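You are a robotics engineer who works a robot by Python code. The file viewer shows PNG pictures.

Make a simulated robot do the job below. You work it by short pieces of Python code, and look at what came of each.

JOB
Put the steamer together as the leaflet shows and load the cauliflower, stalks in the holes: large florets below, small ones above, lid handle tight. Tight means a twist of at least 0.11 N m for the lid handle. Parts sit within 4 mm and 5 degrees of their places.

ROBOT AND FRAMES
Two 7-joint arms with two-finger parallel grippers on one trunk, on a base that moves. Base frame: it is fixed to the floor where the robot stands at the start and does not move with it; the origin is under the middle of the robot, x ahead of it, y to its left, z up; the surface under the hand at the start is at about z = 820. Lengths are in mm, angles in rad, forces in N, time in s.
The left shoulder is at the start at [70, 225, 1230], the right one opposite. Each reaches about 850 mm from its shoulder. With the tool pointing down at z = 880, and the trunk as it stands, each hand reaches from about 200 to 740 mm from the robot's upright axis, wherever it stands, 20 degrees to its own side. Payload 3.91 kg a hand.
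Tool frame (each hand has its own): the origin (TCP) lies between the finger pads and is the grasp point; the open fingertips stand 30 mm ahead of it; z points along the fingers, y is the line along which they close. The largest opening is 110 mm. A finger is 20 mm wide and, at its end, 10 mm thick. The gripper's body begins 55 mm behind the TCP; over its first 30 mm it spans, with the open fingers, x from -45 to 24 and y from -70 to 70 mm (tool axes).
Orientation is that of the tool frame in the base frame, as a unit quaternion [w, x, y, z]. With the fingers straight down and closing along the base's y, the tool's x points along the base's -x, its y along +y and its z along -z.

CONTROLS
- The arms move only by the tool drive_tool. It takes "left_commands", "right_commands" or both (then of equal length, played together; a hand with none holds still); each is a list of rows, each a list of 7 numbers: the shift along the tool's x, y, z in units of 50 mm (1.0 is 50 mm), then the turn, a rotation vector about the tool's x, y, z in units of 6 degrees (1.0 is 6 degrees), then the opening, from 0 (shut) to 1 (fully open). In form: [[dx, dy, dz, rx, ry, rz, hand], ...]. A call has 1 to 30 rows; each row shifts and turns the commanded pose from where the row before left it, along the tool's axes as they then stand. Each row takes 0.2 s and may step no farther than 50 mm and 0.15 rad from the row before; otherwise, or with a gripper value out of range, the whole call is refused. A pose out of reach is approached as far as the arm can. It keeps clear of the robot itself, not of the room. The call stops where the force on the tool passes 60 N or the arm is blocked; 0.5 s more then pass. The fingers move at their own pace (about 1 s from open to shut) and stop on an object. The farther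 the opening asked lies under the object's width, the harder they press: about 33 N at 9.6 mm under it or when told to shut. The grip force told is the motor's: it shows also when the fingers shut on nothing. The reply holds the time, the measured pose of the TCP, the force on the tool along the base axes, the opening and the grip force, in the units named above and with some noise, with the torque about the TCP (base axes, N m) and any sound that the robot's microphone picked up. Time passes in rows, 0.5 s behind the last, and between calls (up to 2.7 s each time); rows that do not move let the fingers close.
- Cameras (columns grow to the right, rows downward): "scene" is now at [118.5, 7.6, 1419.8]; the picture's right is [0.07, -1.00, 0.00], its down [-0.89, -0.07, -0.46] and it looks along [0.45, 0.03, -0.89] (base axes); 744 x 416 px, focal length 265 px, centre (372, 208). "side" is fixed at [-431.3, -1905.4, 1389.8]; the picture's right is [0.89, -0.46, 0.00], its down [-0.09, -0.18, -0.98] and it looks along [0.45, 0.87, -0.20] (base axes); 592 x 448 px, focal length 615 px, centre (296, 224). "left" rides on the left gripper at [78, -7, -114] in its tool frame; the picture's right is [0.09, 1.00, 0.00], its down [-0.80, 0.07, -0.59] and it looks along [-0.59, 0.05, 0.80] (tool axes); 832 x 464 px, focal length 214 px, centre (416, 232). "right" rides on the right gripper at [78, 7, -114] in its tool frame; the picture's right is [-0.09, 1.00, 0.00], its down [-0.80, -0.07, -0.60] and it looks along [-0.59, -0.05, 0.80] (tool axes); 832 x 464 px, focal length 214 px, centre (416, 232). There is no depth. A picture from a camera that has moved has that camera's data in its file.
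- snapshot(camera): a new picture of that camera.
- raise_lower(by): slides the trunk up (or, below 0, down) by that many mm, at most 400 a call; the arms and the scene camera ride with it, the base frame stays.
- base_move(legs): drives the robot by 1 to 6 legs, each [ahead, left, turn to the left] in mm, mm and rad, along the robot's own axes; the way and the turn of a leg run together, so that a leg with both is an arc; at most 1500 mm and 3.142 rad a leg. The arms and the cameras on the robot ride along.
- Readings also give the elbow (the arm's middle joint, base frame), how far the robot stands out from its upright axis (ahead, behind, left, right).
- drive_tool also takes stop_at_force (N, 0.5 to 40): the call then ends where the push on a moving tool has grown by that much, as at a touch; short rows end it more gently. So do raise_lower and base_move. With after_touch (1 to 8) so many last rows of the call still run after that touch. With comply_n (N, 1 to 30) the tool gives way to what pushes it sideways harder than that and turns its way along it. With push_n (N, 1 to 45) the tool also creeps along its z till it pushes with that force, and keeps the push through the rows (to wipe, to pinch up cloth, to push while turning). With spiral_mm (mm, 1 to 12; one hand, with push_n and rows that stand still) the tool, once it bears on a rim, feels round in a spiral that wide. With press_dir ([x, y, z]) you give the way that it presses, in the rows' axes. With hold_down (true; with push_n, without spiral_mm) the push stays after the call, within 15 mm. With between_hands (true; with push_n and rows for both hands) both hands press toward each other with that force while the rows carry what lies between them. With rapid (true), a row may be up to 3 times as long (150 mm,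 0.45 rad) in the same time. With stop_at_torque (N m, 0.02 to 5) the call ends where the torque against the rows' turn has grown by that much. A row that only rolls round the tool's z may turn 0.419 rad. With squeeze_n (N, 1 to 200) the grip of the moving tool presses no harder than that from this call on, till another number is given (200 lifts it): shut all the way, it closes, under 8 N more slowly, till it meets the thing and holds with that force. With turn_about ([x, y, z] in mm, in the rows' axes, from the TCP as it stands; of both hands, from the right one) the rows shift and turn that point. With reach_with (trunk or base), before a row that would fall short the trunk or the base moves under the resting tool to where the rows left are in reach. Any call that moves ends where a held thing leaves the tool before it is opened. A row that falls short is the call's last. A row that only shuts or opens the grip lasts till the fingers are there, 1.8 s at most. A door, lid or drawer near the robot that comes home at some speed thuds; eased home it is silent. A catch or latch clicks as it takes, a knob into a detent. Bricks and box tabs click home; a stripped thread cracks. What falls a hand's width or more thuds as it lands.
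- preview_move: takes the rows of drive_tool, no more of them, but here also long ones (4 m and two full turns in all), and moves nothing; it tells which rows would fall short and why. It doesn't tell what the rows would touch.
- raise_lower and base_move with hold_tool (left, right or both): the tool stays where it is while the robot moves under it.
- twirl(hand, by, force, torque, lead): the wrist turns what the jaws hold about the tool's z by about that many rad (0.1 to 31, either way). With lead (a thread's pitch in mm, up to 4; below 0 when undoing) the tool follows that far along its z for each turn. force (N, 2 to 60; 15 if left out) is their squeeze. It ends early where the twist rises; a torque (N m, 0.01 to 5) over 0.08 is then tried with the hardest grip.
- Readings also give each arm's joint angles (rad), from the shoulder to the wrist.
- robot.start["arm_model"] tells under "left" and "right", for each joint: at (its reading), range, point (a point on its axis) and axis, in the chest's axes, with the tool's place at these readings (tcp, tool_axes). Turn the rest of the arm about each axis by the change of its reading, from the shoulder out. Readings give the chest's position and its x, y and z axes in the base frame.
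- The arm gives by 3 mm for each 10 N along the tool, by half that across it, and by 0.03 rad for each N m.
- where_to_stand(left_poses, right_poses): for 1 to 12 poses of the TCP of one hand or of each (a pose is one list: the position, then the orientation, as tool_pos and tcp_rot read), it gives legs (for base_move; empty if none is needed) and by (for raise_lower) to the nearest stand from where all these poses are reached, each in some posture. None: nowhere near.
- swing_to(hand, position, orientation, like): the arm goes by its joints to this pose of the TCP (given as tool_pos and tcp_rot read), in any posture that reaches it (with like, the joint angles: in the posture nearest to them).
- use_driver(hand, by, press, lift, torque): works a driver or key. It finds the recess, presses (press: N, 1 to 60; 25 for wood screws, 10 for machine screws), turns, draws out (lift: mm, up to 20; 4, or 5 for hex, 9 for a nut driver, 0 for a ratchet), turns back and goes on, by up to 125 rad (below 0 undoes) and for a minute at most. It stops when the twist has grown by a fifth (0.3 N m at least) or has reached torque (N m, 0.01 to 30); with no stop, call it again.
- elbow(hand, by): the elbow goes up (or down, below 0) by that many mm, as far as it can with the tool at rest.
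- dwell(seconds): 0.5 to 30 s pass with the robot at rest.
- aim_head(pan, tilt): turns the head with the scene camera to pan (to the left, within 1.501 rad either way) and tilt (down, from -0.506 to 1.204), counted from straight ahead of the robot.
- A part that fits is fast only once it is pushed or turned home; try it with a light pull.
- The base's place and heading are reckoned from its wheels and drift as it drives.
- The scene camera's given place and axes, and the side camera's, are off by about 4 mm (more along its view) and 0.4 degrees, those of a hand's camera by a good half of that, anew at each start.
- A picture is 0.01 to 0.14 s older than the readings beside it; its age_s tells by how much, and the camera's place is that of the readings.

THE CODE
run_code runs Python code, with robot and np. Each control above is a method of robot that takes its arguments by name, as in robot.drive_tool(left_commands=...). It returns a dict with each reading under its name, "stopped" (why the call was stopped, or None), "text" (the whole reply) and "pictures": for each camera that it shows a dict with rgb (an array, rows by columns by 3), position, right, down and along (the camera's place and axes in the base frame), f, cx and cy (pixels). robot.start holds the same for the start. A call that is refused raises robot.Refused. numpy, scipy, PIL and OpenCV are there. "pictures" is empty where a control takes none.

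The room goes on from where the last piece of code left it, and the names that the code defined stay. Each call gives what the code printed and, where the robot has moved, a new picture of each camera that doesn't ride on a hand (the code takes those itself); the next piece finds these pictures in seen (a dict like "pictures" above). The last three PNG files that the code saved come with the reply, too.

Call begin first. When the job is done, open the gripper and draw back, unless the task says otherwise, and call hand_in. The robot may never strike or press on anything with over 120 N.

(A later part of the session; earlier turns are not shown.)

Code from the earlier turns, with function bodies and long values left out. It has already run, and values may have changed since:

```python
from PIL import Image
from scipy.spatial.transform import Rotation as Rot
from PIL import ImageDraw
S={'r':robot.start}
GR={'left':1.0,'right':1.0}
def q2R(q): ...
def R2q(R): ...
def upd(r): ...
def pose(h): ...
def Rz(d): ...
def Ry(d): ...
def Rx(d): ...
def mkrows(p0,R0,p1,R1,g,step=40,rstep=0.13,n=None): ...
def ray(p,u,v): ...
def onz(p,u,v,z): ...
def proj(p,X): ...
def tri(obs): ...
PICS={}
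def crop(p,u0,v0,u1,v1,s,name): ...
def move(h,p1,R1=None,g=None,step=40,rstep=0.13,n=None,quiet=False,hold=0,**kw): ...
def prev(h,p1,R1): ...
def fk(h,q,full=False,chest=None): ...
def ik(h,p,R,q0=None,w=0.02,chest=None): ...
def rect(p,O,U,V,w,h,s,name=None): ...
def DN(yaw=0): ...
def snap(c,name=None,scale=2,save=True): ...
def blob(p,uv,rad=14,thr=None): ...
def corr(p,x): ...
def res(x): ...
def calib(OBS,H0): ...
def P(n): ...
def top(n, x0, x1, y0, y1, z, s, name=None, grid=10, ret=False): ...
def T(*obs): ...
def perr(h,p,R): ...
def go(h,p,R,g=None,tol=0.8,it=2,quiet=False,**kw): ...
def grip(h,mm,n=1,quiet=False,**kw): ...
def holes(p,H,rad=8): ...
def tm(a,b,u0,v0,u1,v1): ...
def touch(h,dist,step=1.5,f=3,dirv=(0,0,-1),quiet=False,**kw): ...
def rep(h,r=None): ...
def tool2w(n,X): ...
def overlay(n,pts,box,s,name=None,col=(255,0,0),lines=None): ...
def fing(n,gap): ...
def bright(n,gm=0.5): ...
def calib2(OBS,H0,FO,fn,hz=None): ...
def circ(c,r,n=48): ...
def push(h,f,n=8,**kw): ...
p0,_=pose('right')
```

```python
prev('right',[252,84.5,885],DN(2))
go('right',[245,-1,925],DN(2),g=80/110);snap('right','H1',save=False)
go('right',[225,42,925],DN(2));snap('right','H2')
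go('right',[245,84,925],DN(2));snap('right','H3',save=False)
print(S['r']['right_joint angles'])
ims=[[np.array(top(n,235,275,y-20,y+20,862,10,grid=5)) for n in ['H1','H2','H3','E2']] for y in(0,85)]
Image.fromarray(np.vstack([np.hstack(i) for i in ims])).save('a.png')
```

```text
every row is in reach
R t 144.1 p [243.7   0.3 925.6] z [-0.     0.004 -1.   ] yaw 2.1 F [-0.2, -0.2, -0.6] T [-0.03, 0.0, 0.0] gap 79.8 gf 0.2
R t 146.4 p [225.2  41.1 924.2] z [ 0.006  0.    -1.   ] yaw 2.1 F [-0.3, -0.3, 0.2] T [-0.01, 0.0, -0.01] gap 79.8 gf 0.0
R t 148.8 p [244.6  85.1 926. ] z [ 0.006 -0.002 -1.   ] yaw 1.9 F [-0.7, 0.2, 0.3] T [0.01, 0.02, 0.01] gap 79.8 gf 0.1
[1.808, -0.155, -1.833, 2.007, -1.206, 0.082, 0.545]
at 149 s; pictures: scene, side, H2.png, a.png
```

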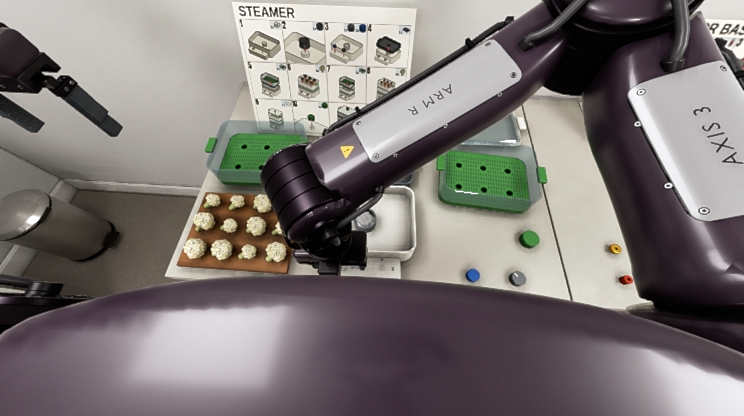

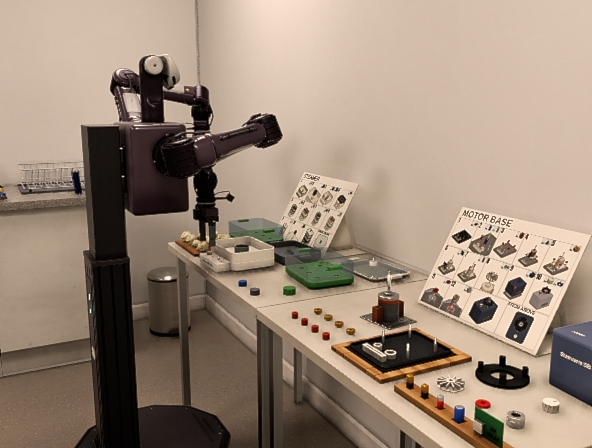

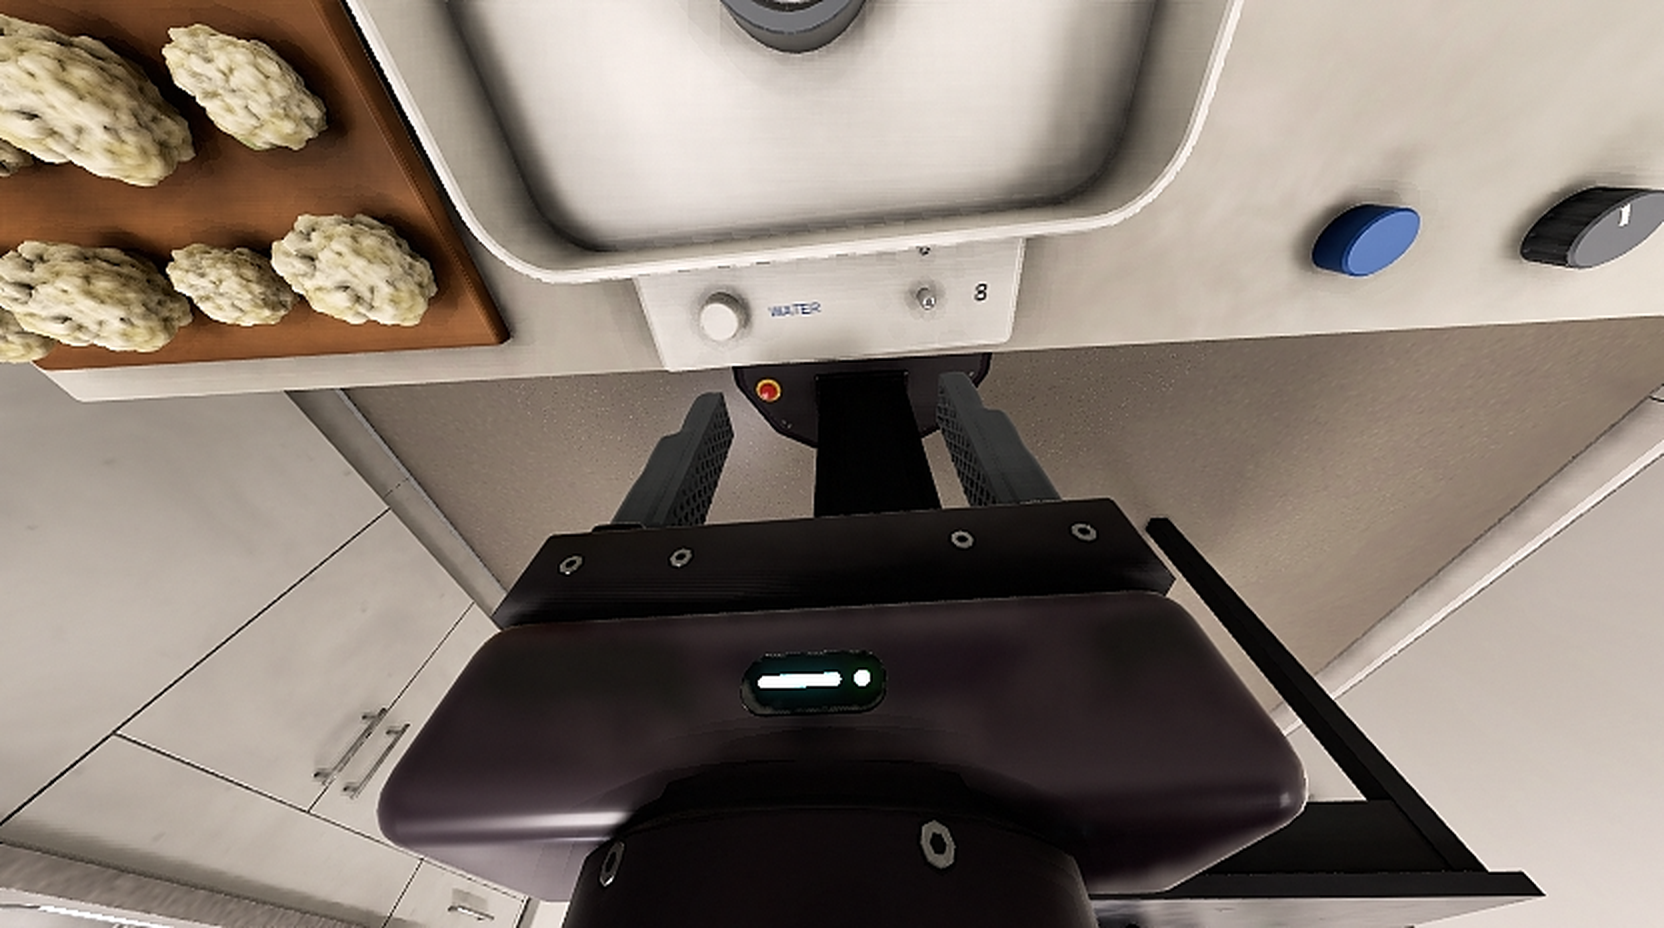

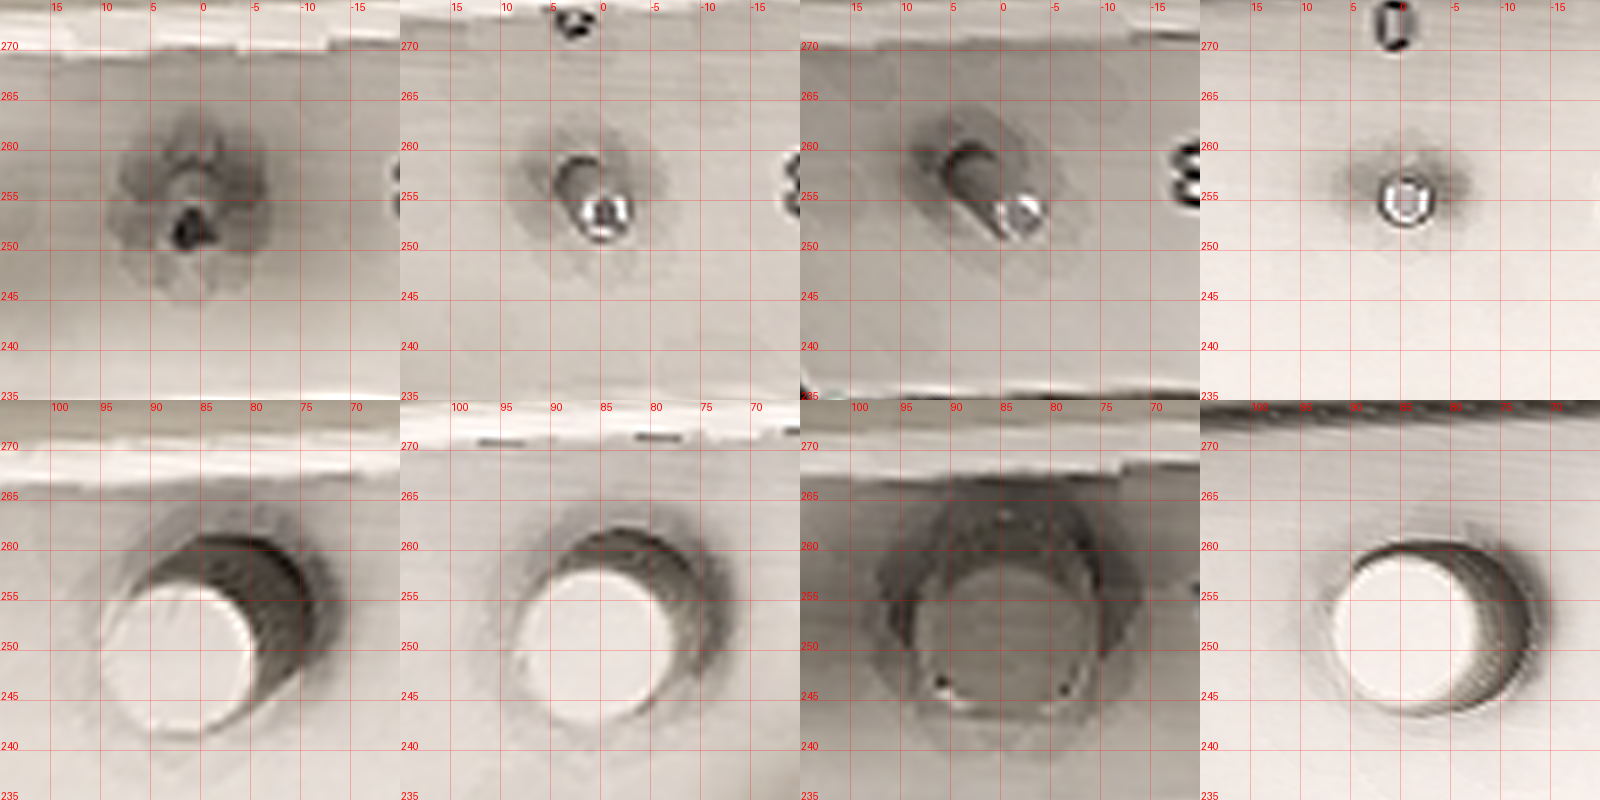

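```python
move('right',[260,-100,950],DN(10),quiet=True)
move('right',[258,-295,930],DN(40),quiet=True)
go('right',[258-25*np.cos(.7),-295-25*np.sin(.7),885],DN(40),g=60/110);snap('right','I1',save=False)
go('right',[258.5,-295,885],DN(40));snap('right','I2',save=False)
ims=[np.array(top(n,238,280,-316,-274,835,10,grid=5)) for n in ['I1','I2','F2','A3']]
ims2=[np.array(top(n,238,280,-220,-178,835,10,grid=5)) for n in ['I1','I2','F1','A3']]
Image.fromarray(np.vstack([np.hstack(ims),np.hstack(ims2)])).save('a.png')
```

```text
R t 152.4 p [ 265.  -139.   941.6] z [-0.006  0.001 -1.   ] yaw 15.6 F [-0.7, 0.8, 0.5] T [0.01, 0.02, -0.01] gap 61.9 gf 0.0
    >> right hand out of reach, approached as far as the arm can: row 1 (row 1: joint 4, 5 at its end (1 is at the shoulder); short by 30.0 mm and 0.07 rad)
R t 153.6 p [ 265.1 -138.4  941.5] z [-0.008 -0.003 -1.   ] yaw 15.5 F [0.1, 0.0, 0.9] T [0.01, 0.0, 0.03] gap 59.9 gf 0.0
    >> right hand out of reach, approached as far as the arm can: row 1 (row 1: joint 4, 5 at its end (1 is at the shoulder); short by 33.0 mm and 0.087 rad)
at 154 s; pictures: scene, side, a.png
```

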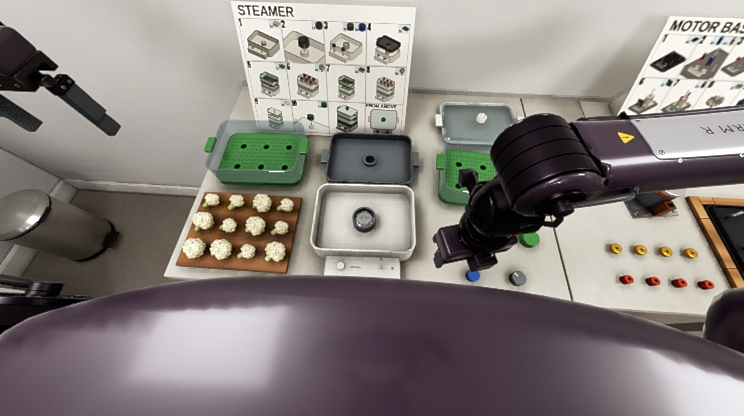

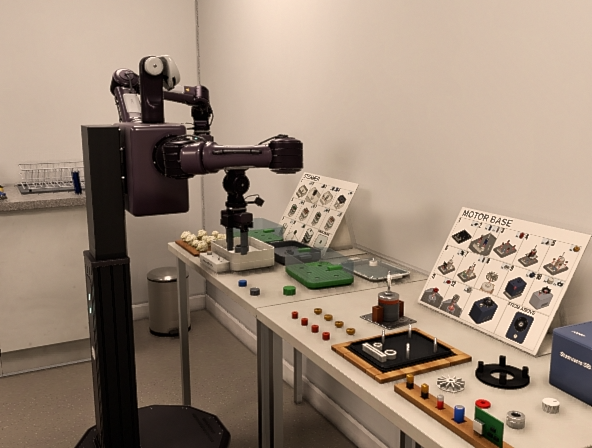

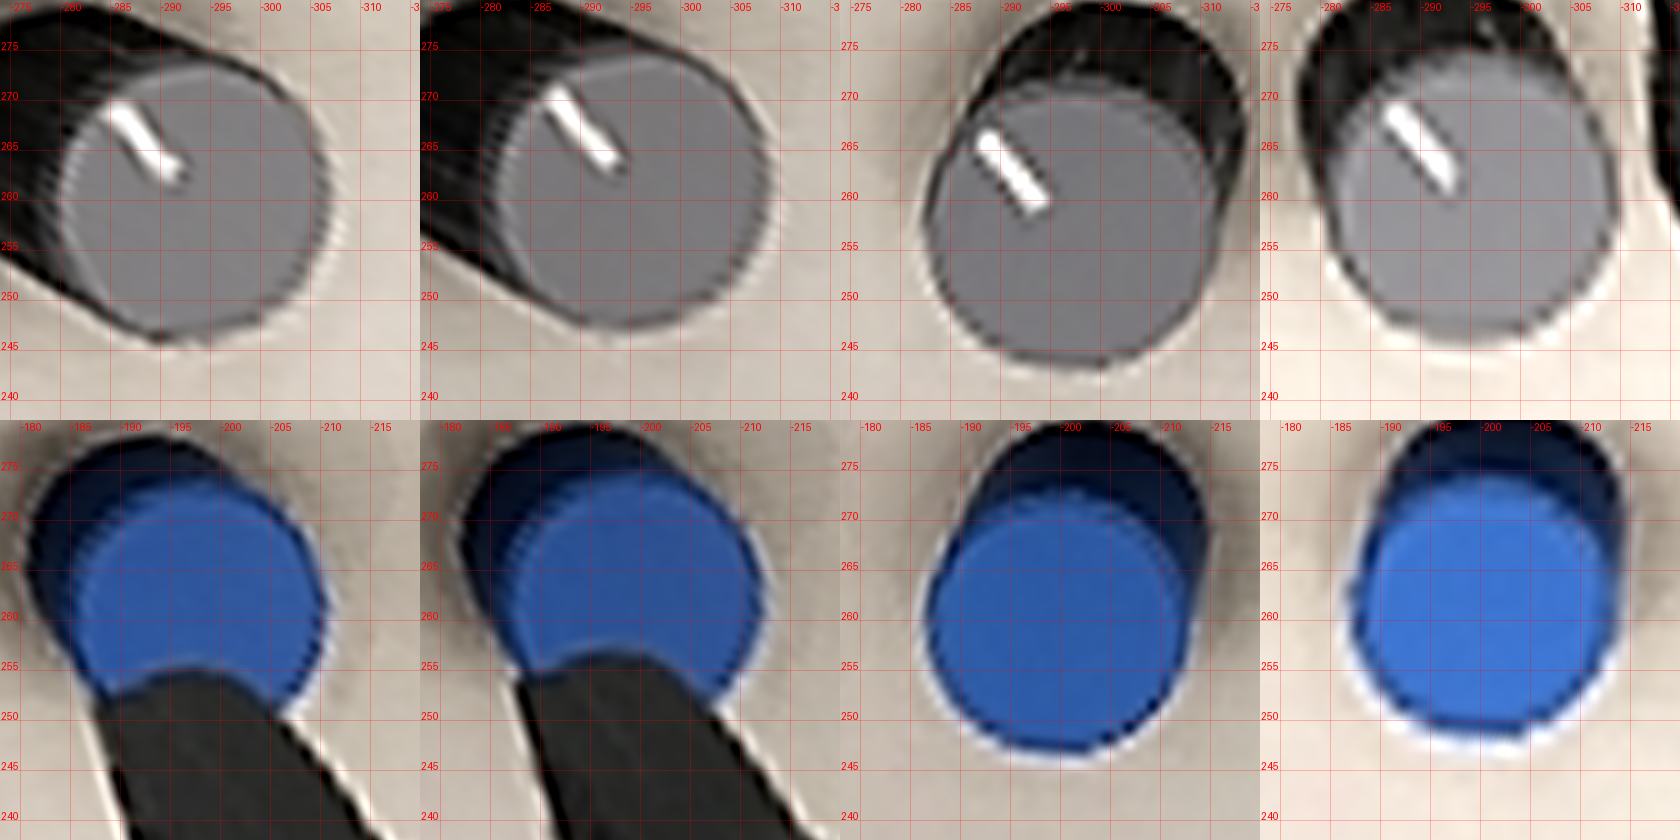

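```python
class Short(Exception): pass
def move(h,p1,R1=None,g=None,step=40,rstep=0.13,n=None,quiet=False,hold=0,ok=False,**kw):
    p0,R0=pose(h)
    if R1 is None: R1=R0
    if g is None: g=GR[h]
    GR[h]=g
    rows=mkrows(p0,R0,p1,R1,g,step,rstep,n)
    if len(rows)>1 and len(rows)<=30:
        t=robot.preview_move(**{h+'_commands':rows})['text']
        if 'fall short' in t and not ok: raise Short('preview: '+t)
    rows=rows+[[0,0,0,0,0,0,float(g)]]*hold
    for i in range(0,len(rows),30):
        r=upd(robot.drive_tool(**{h+'_commands':rows[i:i+30]},**kw))
        if r['stopped']: break
    bad=('out of reach' in r['text']) or (r['stopped'] and 'stop_at_force' not in kw and 'stop_at_torque' not in kw)
    if not quiet or bad or 'sound' in r['text'] or 'heard' in r['text']: rep(h)
    if bad and not ok: raise Short(r['stopped'] or 'short')
    return r
upd(robot.raise_lower(by=100));rep('right')
move('right',[258,-295,940],DN(40),quiet=True)
go('right',[258-25*np.cos(.7),-295-25*np.sin(.7),885],DN(40),g=60/110);snap('right','I1',save=False)
go('right',[259,-295,885],DN(40));snap('right','I2',save=False)
print(S['r']['right_joint angles'])
ims=[np.array(top(n,238,280,-316,-274,837,10,grid=5)) for n in ['I1','I2','F2','A3']]
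ims2=[np.array(top(n,238,280,-220,-178,837,10,grid=5)) for n in ['I1','I2','F1','A3']]
Image.fromarray(np.vstack([np.hstack(ims),np.hstack(ims2)])).save('a.png')
```

```text
R t 155.4 p [ 265.6 -136.6 1040.2] z [-0.01  -0.003 -1.   ] yaw 15.5 F [-0.7, -0.2, 1.2] T [-0.01, 0.03, -0.01] gap 59.9 gf 0.1
R t 158.8 p [ 238.5 -310.5  886.4] z [ 0.  0. -1.] yaw 40.1 F [1.0, 0.2, -0.8] T [-0.04, -0.02, -0.01] gap 59.9 gf 0.1
R t 161.7 p [ 258.9 -295.   884.1] z [ 0.001 -0.002 -1.   ] yaw 40.0 F [0.3, -0.1, -0.8] T [0.01, -0.05, 0.0] gap 59.9 gf 0.1
[1.264, 1.386, -2.018, 2.231, -0.969, -0.483, -1.559]
at 162 s; pictures: scene, side, a.png
```

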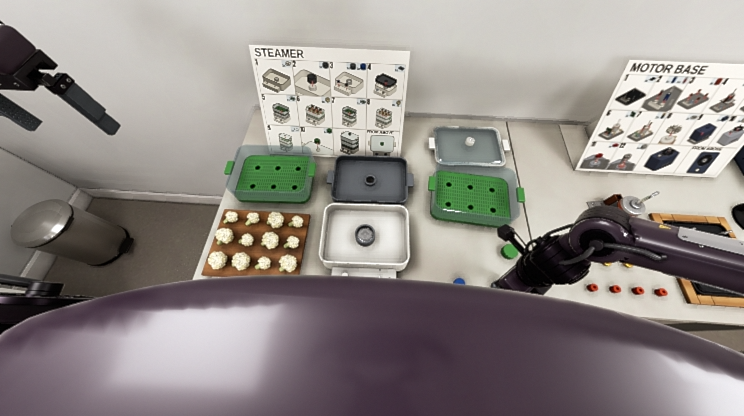

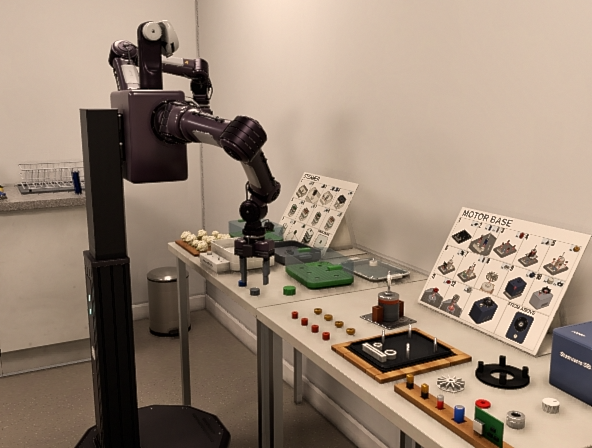

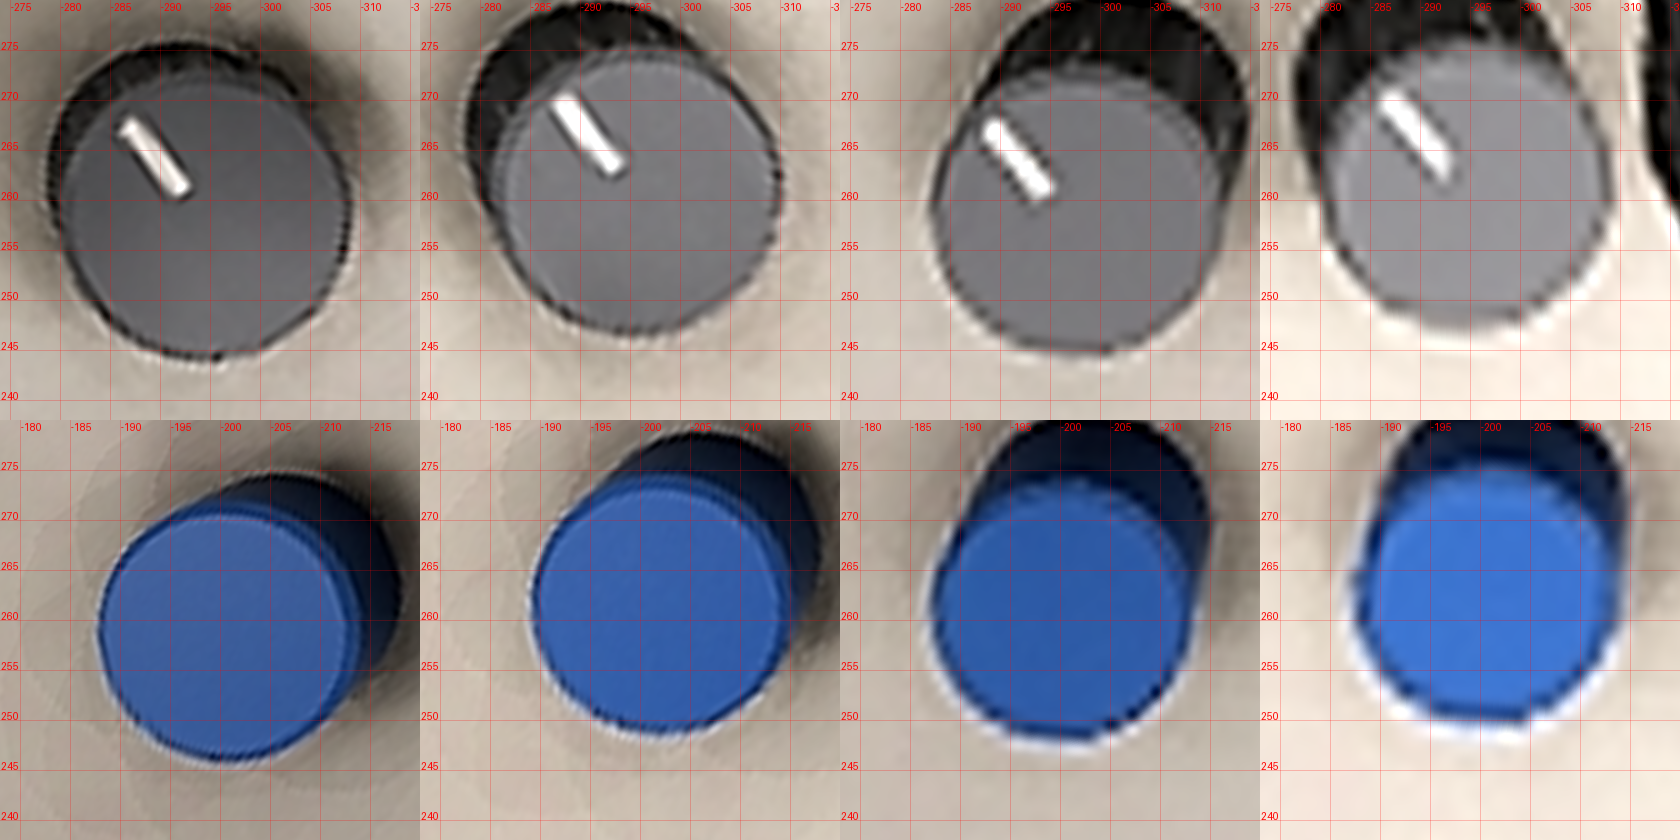

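```python
go('right',[259.7,-295.3,853.5],DN(39),step=15,g=50/110)
def ttop(n,z,half=25,s=10,name=None,cx=0,cy=0,grid=5,halfy=None):
    # view in the tool's frame, plane at tool z; up = tool +x, right = tool +y
    t,R=PICS[n]['tool'];hy=halfy or half
    im=rect(P(n),t+R@[cx+half,cy-hy,z],R[:,1],-R[:,0],2*hy,2*half,s)
    I=Image.fromarray(im);d=ImageDraw.Draw(I,'RGBA')
    for k in np.arange(-200,201,grid):
        c=(255,0,0,160 if k==0 else 55)
        d.line([(0,(cx+half-k)*s),(I.width,(cx+half-k)*s)],fill=c);d.text((1,(cx+half-k)*s-10),'%d'%k,fill=(255,0,0,255))
        d.line([((k-cy+hy)*s,0),((k-cy+hy)*s,I.height)],fill=c);d.text(((k-cy+hy)*s+1,1),'%d'%k,fill=(255,0,0,255))
    if name: I.save(name+'.png')
    return I
snap('right','I3',save=False)
ttop('I3',pose('right')[0][2]-837.5,32,14,'a');
```

```text
R t 164.4 p [ 257.3 -294.   851.6] z [ 0.004 -0.005 -1.   ] yaw 38.8 F [0.0, 0.0, -1.0] T [0.01, -0.01, 0.01] gap 49.8 gf 0.0
at 164 s; pictures: scene, side, a.png
```

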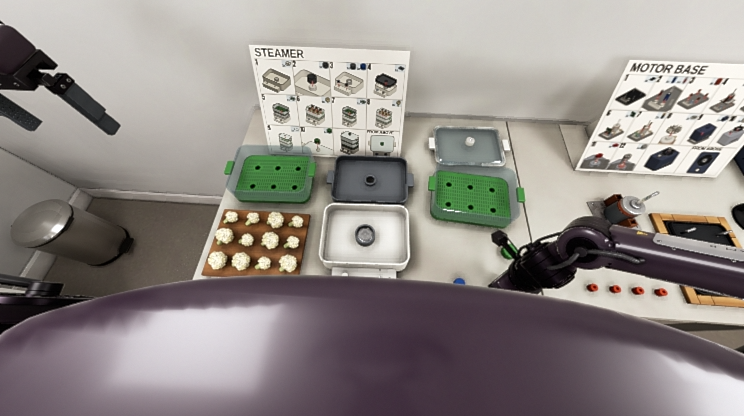

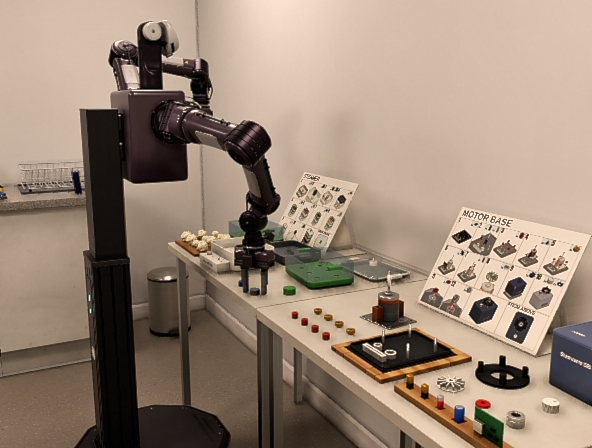

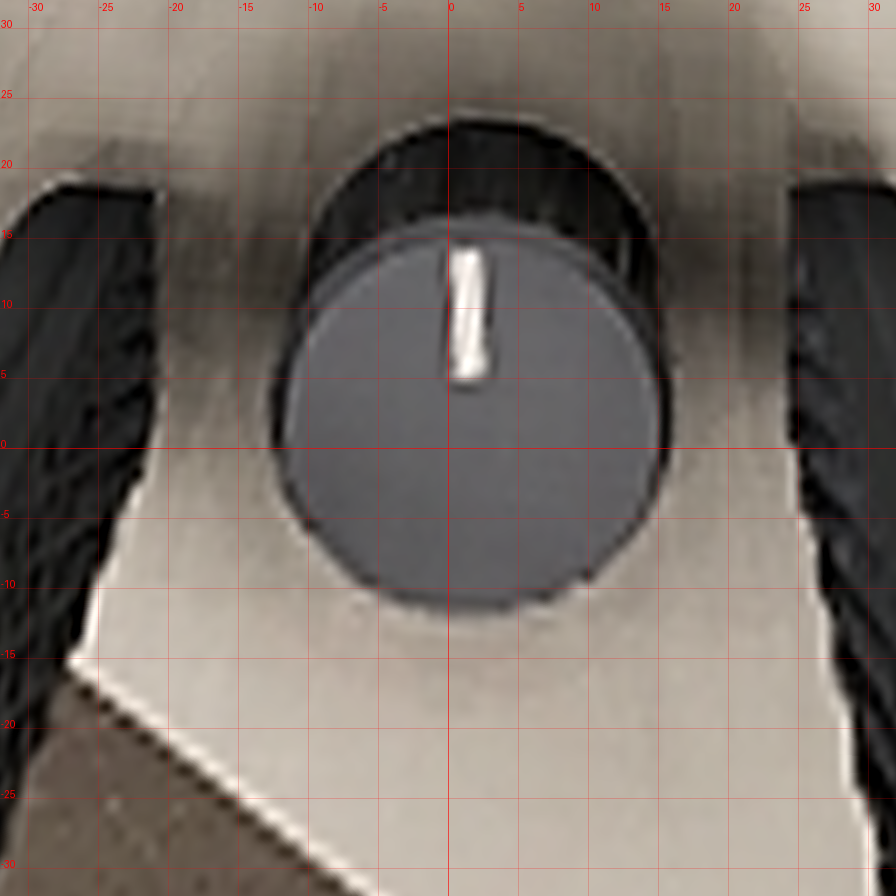

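```python
def nudge(h,d,rv=(0,0,0),hold=2,tool=False,quiet=False,**kw):
    p0,R0=pose(h);d=np.array(d,float);rv=np.radians(rv)
    if not tool: d=R0.T@d;rv=R0.T@rv
    n=max(1,int(np.ceil(np.linalg.norm(d)/20)),int(np.ceil(np.linalg.norm(rv)/0.12)))
    r=upd(robot.drive_tool(**{h+'_commands':[[*map(float,d/50/n),*map(float,rv/np.radians(6)/n),GR[h]]]*n+[[0,0,0,0,0,0,GR[h]]]*hold},**kw))
    if not quiet: rep(h)
    return r
for i in range(3): upd(robot.dwell(seconds=0.5));print(pose('right')[0])
snap('right','I3',save=False)
a=ttop('I3',pose('right')[0][2]-837.5,25,12)
nudge('right',[0,0,1],hold=0)
for i in range(3): upd(robot.dwell(seconds=0.5));print(pose('right')[0])
snap('right','I4',save=False)
b=ttop('I4',pose('right')[0][2]-837.5,25,12)
Image.fromarray(np.hstack([np.array(a),np.array(b)])).save('a.png')
```

```text
[ 257.3 -294.1  851.4]
[ 257.4 -294.   851.5]
[ 257.4 -294.1  851.5]
R t 166.4 p [ 258.6 -294.5  852.5] z [ 0.005 -0.002 -1.   ] yaw 38.9 F [0.5, 0.4, -0.1] T [0.06, 0.01, -0.02] gap 49.8 gf 0.1
[ 258.6 -294.5  852.5]
[ 258.6 -294.5  852.5]
[ 259.5 -294.2  853.2]
at 168 s; pictures: scene, side, a.png
```

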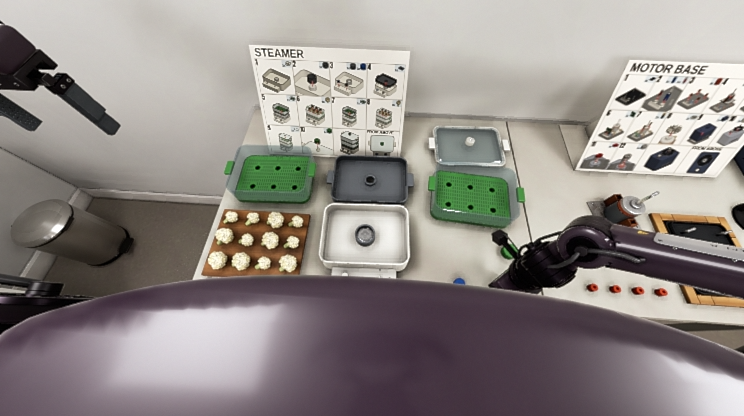

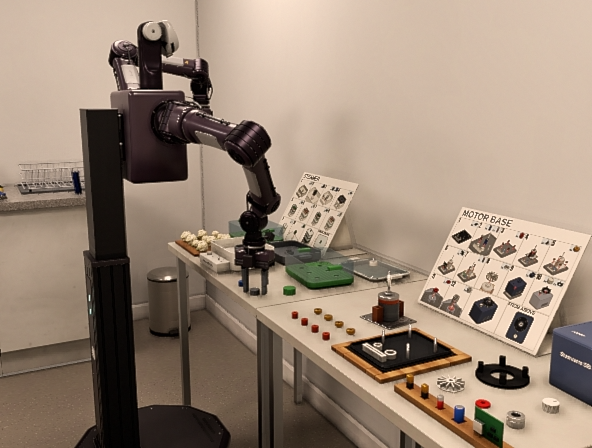

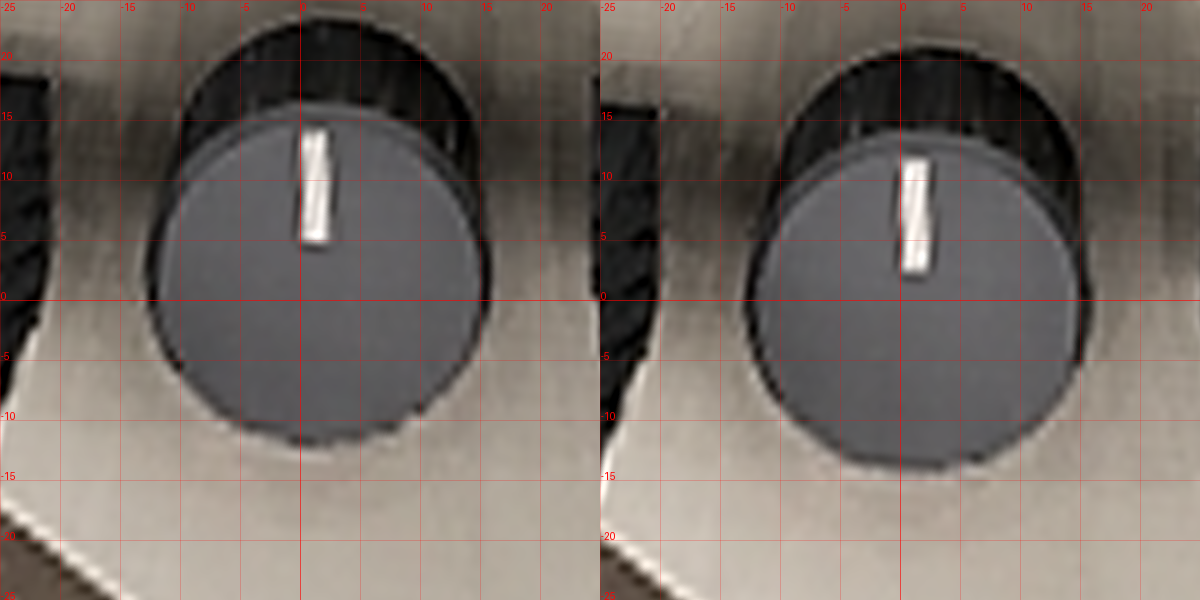

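```python
nudge('right',[0,1,0],tool=True,quiet=True)
grip('right',0,n=2,squeeze_n=200)
zk=pose('right')[0][2]
snap('right','I5',save=False)
a=ttop('I5',zk-837.5,25,12)
p0,_=pose('right')
move('right',[p0[0],p0[1],945],DN(39),quiet=True)
move('right',[255,0,945],DN(2.3),quiet=True)
go('right',[255,0.3,935],DN(2.3),it=1)
snap('right','I6',save=False)
b=ttop('I6',zk-837.5,25,12)
c=ttop('I6',pose('right')[0][2]-867,25,12)
Image.fromarray(np.hstack([np.array(a),np.array(b),np.array(c)])).save('a.png')
```

```text
R t 169.6 p [ 258.5 -294.2  853.5] z [ 0.003 -0.003 -1.   ] yaw 38.9 F [0.04, -0.23, 0.4] T [-0.03, -0.02, -0.01] gap 28.7 gf 32.8
R t 174.9 p [255.2  -0.5 935.6] z [ 0.004  0.002 -1.   ] yaw 2.3 F [-0.1, -0.3, 0.0] T [0.01, -0.03, 0.0] gap 28.7 gf 32.9
at 175 s; pictures: scene, side, a.png
```

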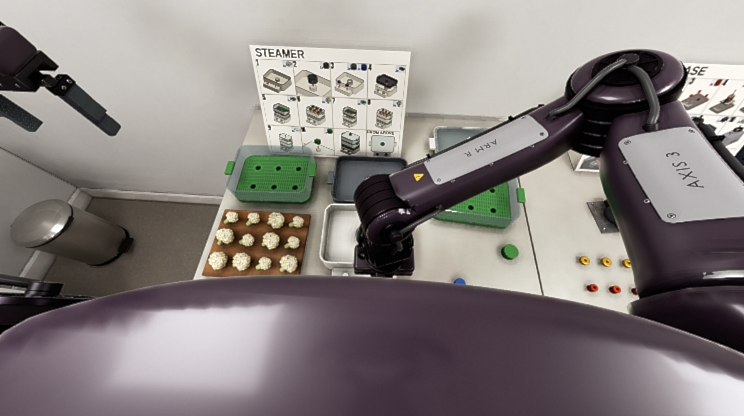

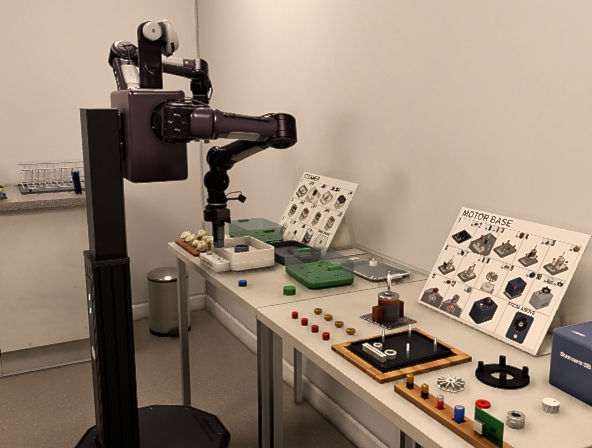

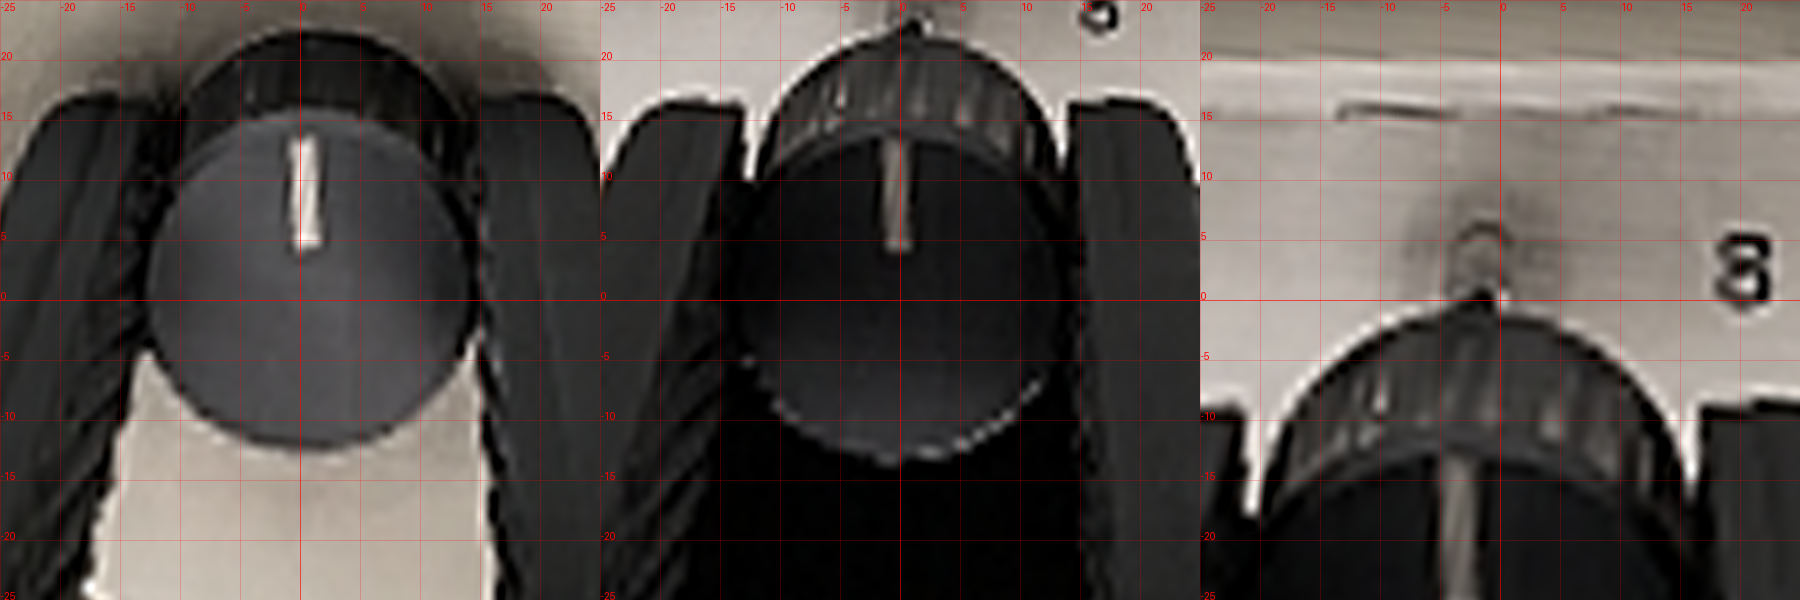

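```python
def camM(p): return np.array([p['right'],p['down'],p['along']]).T
MT={}
def mount(h):
    L=[p for n,p in PICS.items() if p.get('cam')==h and 'tool' in p]
    c=np.median([p['tool'][1].T@(p['position']-p['tool'][0]) for p in L],0)
    Rm=Rot.from_matrix([p['tool'][1].T@camM(p) for p in L]).mean().as_matrix()
    MT[h]=(c,Rm);print(c,Rm)
mount('right')
def snap(c,name=None,scale=2,save=False):
    r=robot.snapshot(camera=c); p=dict(r['pictures'][c]); p['cam']=c
    if c in('left','right'):
        p['tool']=pose(c)
        if c in MT:
            R=Rot.from_matrix(camM(p)@MT[c][1].T).as_matrix();p['tool']=(p['position']-R@MT[c][0],R)
    if name:
        PICS[name]=p
        if save: Image.fromarray(p['rgb']).resize((int(p['rgb'].shape[1]*scale),int(p['rgb'].shape[0]*scale)),Image.LANCZOS).save(name+'.png')
    return p
def hs(ims,name='a',w=None):
    ims=[np.array(i) for i in ims];w=w or len(ims)
    while len(ims)%w: ims.append(ims[0]*0)
    Image.fromarray(np.vstack([np.hstack(ims[i:i+w]) for i in range(0,len(ims),w)])).save(name+'.png')
go('right',[253.5,1,942],DN(2.3),it=0);upd(robot.dwell(seconds=0.8));rep('right')
snap('right','I7')
hs([ttop(bright('I7',.6),zk-837.5,25,14),ttop('I7',PICS['I7']['tool'][0][2]-867,25,14)])
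print(PICS['I7']['tool'][0])
```

```text
[  77.799    7.146 -112.899] [[-0.088 -0.801 -0.592]
 [ 0.996 -0.071 -0.052]
 [ 0.    -0.595  0.804]]
R t 175.6 p [251.4   2.4 942.5] z [ 0.004 -0.01  -1.   ] yaw 2.2 F [0.8, -0.1, -0.2] T [0.02, 0.01, 0.01] gap 28.7 gf 33.0
R t 176.4 p [251.6   2.2 942.4] z [ 0.004 -0.01  -1.   ] yaw 2.2 F [0.1, 0.04, -0.16] T [0.0, 0.02, -0.05] gap 28.7 gf 33.6
[252.222   1.074 942.4  ]
at 176 s; pictures: scene, side, a.png
```

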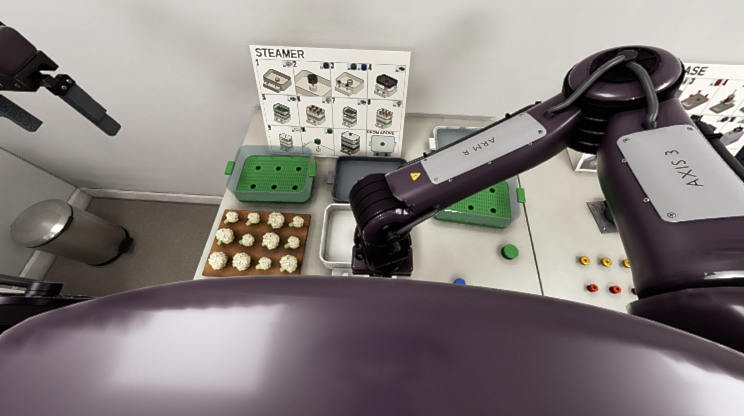

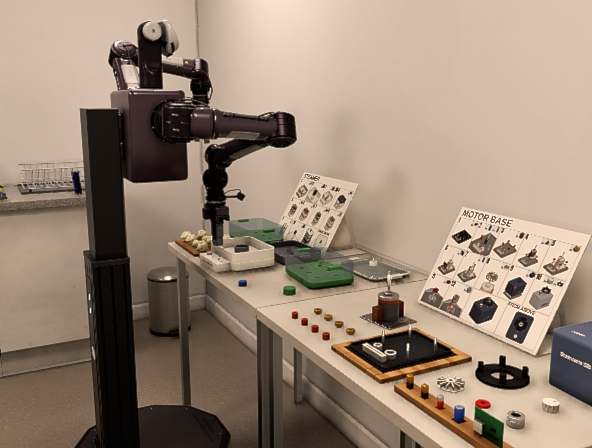

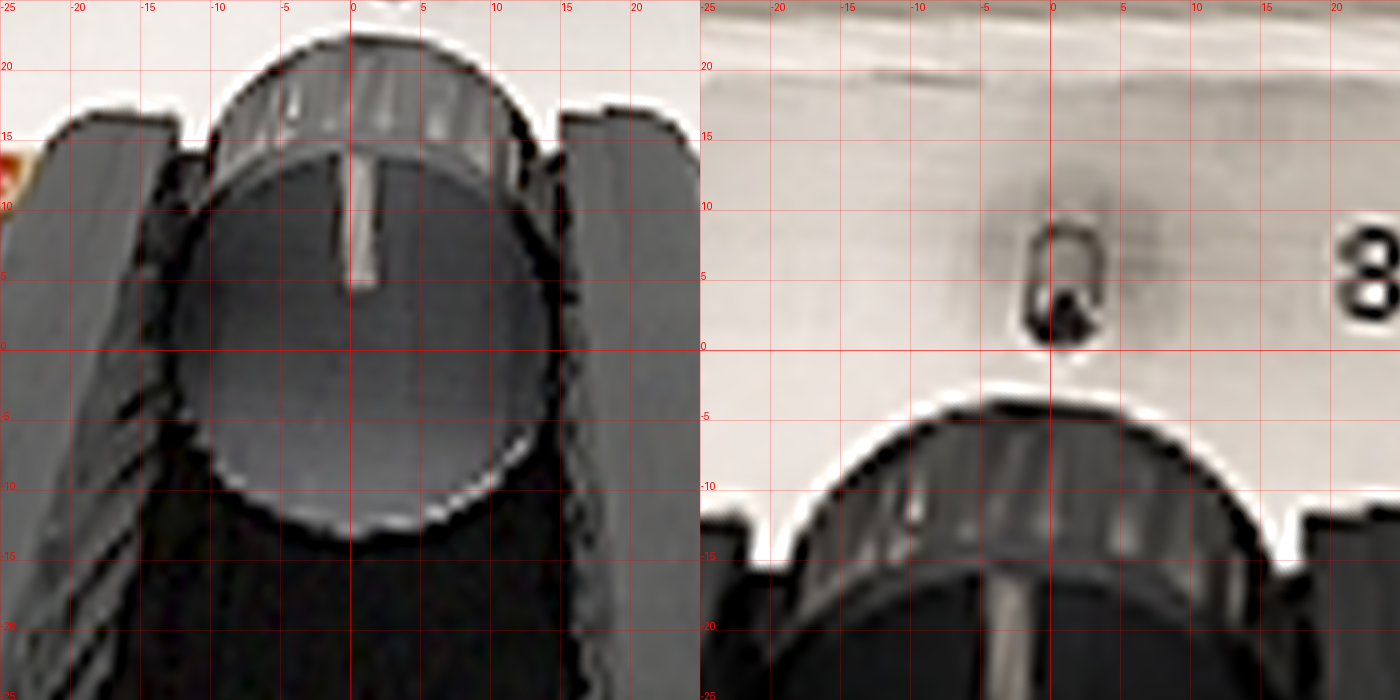

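```python
def go(h,p,R,g=None,tol=1.5,it=1,quiet=False,**kw):
    p=np.array(p,float)
    r=move(h,p,R,g,quiet=True,hold=2,**kw)
    if r['stopped']: rep(h);return r
    for i in range(it):
        e,a=perr(h,p,R)
        if e<tol and a<0.012: break
        p0,R0=pose(h)
        r=nudge(h,0.7*(p-p0),0.7*np.degrees(Rot.from_matrix(R@R0.T).as_rotvec()),quiet=True)
    if not quiet: rep(h)
    return r
go('right',[254,0.8,908],DN(2.3),step=12)
print(snap('right')['tool'][0])
touch('right',24,step=1,f=4)
print(snap('right','I8')['tool'][0])
overlay('I8',[],(340,120,500,260),6,'a');
```

```text
R t 178.1 p [254.8   0.5 908.7] z [-0.002  0.006 -1.   ] yaw 2.3 F [0.62, 0.23, -0.02] T [0.0, 0.02, 0.02] gap 28.7 gf 33.2
[254.798  -0.509 908.216]
R t 183.1 p [255.3   2.1 889.3] z [-0.002 -0.    -1.   ] yaw 2.2 F [-0.7, -2.3, 2.8] T [-0.2, -0.04, 0.03] gap 28.7 gf 32.7
    >> heard: snap | stopped in row 22 (right hand): the force on the tool changed by as much as was asked; the commanded pose now lies on the row's line, as far along as the tool got
[254.608   2.028 889.353]
at 183 s; pictures: scene, side, a.png
```

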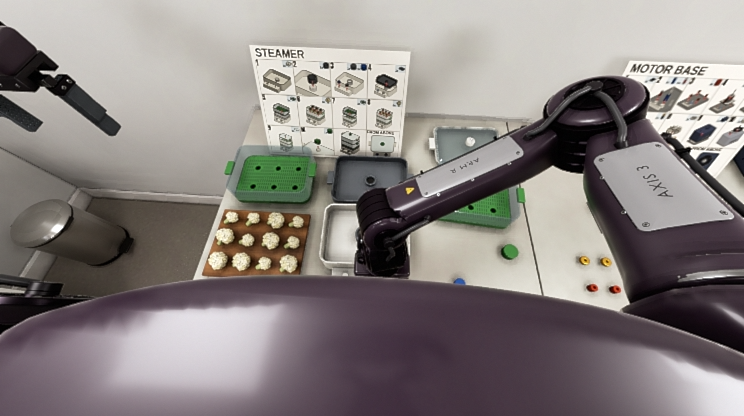

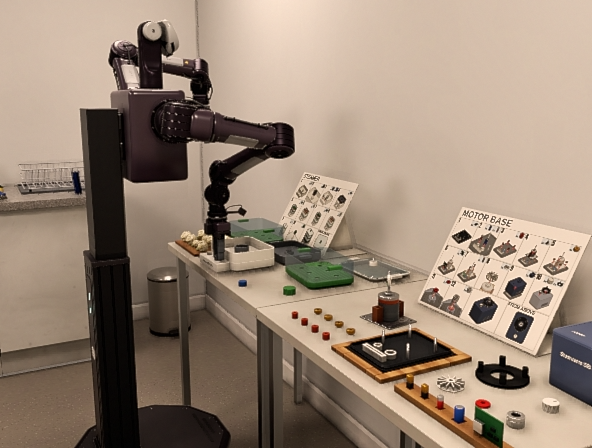

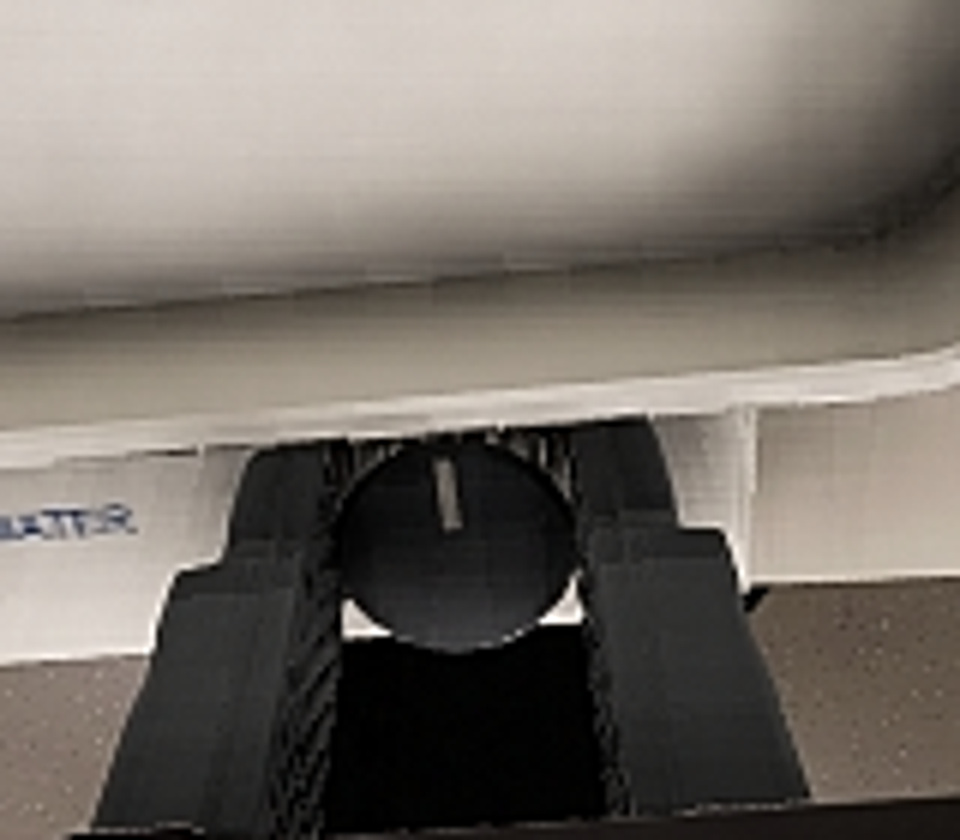

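```python
push('right',10,n=6)
grip('right',45,n=2);grip('right',0,n=2)
touch('right',4,step=0.5,f=3,dirv=(0,0,1))
grip('right',50,n=2)
p0,_=pose('right')
move('right',[p0[0],p0[1],945],DN(2.3),quiet=True)
go('right',[225,0,935],DN(2.3),quiet=True);snap('right','I9')
move('right',[260,-200.5,945],DN(2.3),quiet=True)
go('right',[260,-200.5,880],DN(2.3),quiet=True)
go('right',[260,-200.5,853.5],DN(2.3),step=12);snap('right','J1')
hs([top('I9',230,280,-25,25,874,12,grid=5),ttop('J1',PICS['J1']['tool'][0][2]-837,25,12)])
```

```text
R t 184.4 p [255.2   2.3 889.3] z [ 0.    -0.006 -1.   ] yaw 2.2 F [0.25, -2.99, 9.04] T [-0.04, 0.0, 0.0] gap 28.7 gf 33.2
R t 185.8 p [255.2   2.  888.8] z [-0.002 -0.006 -1.   ] yaw 2.2 F [0.06, -0.33, 0.47] T [0.05, -0.01, 0.0] gap 45.1 gf 0.1
R t 187.2 p [255.    2.3 889.7] z [ 0.002 -0.008 -1.   ] yaw 2.2 F [0.0, 0.28, 0.84] T [-0.01, 0.04, -0.02] gap 29.1 gf 33.2
R t 188.1 p [255.1   2.3 889.7] z [ 0.    -0.006 -1.   ] yaw 2.2 F [0.4, -1.6, -1.0] T [-0.02, -0.03, 0.0] gap 29.1 gf 32.7
    >> stopped in row 2 (right hand): the force on the tool changed by as much as was asked; the commanded pose now lies on the row's line, as far along as the tool got
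R t 189.1 p [253.9   1.6 890.1] z [-0.002  0.002 -1.   ] yaw 2.4 F [0.28, -0.67, -0.5] T [-0.01, 0.0, -0.03] gap 50.2 gf 0.0
R t 196.4 p [ 259.6 -198.7  853.6] z [-0.004 -0.004 -1.   ] yaw 2.2 F [-0.46, -0.43, 0.08] T [-0.01, -0.01, 0.0] gap 50.2 gf 0.2
at 196 s; pictures: scene, side, a.png
```

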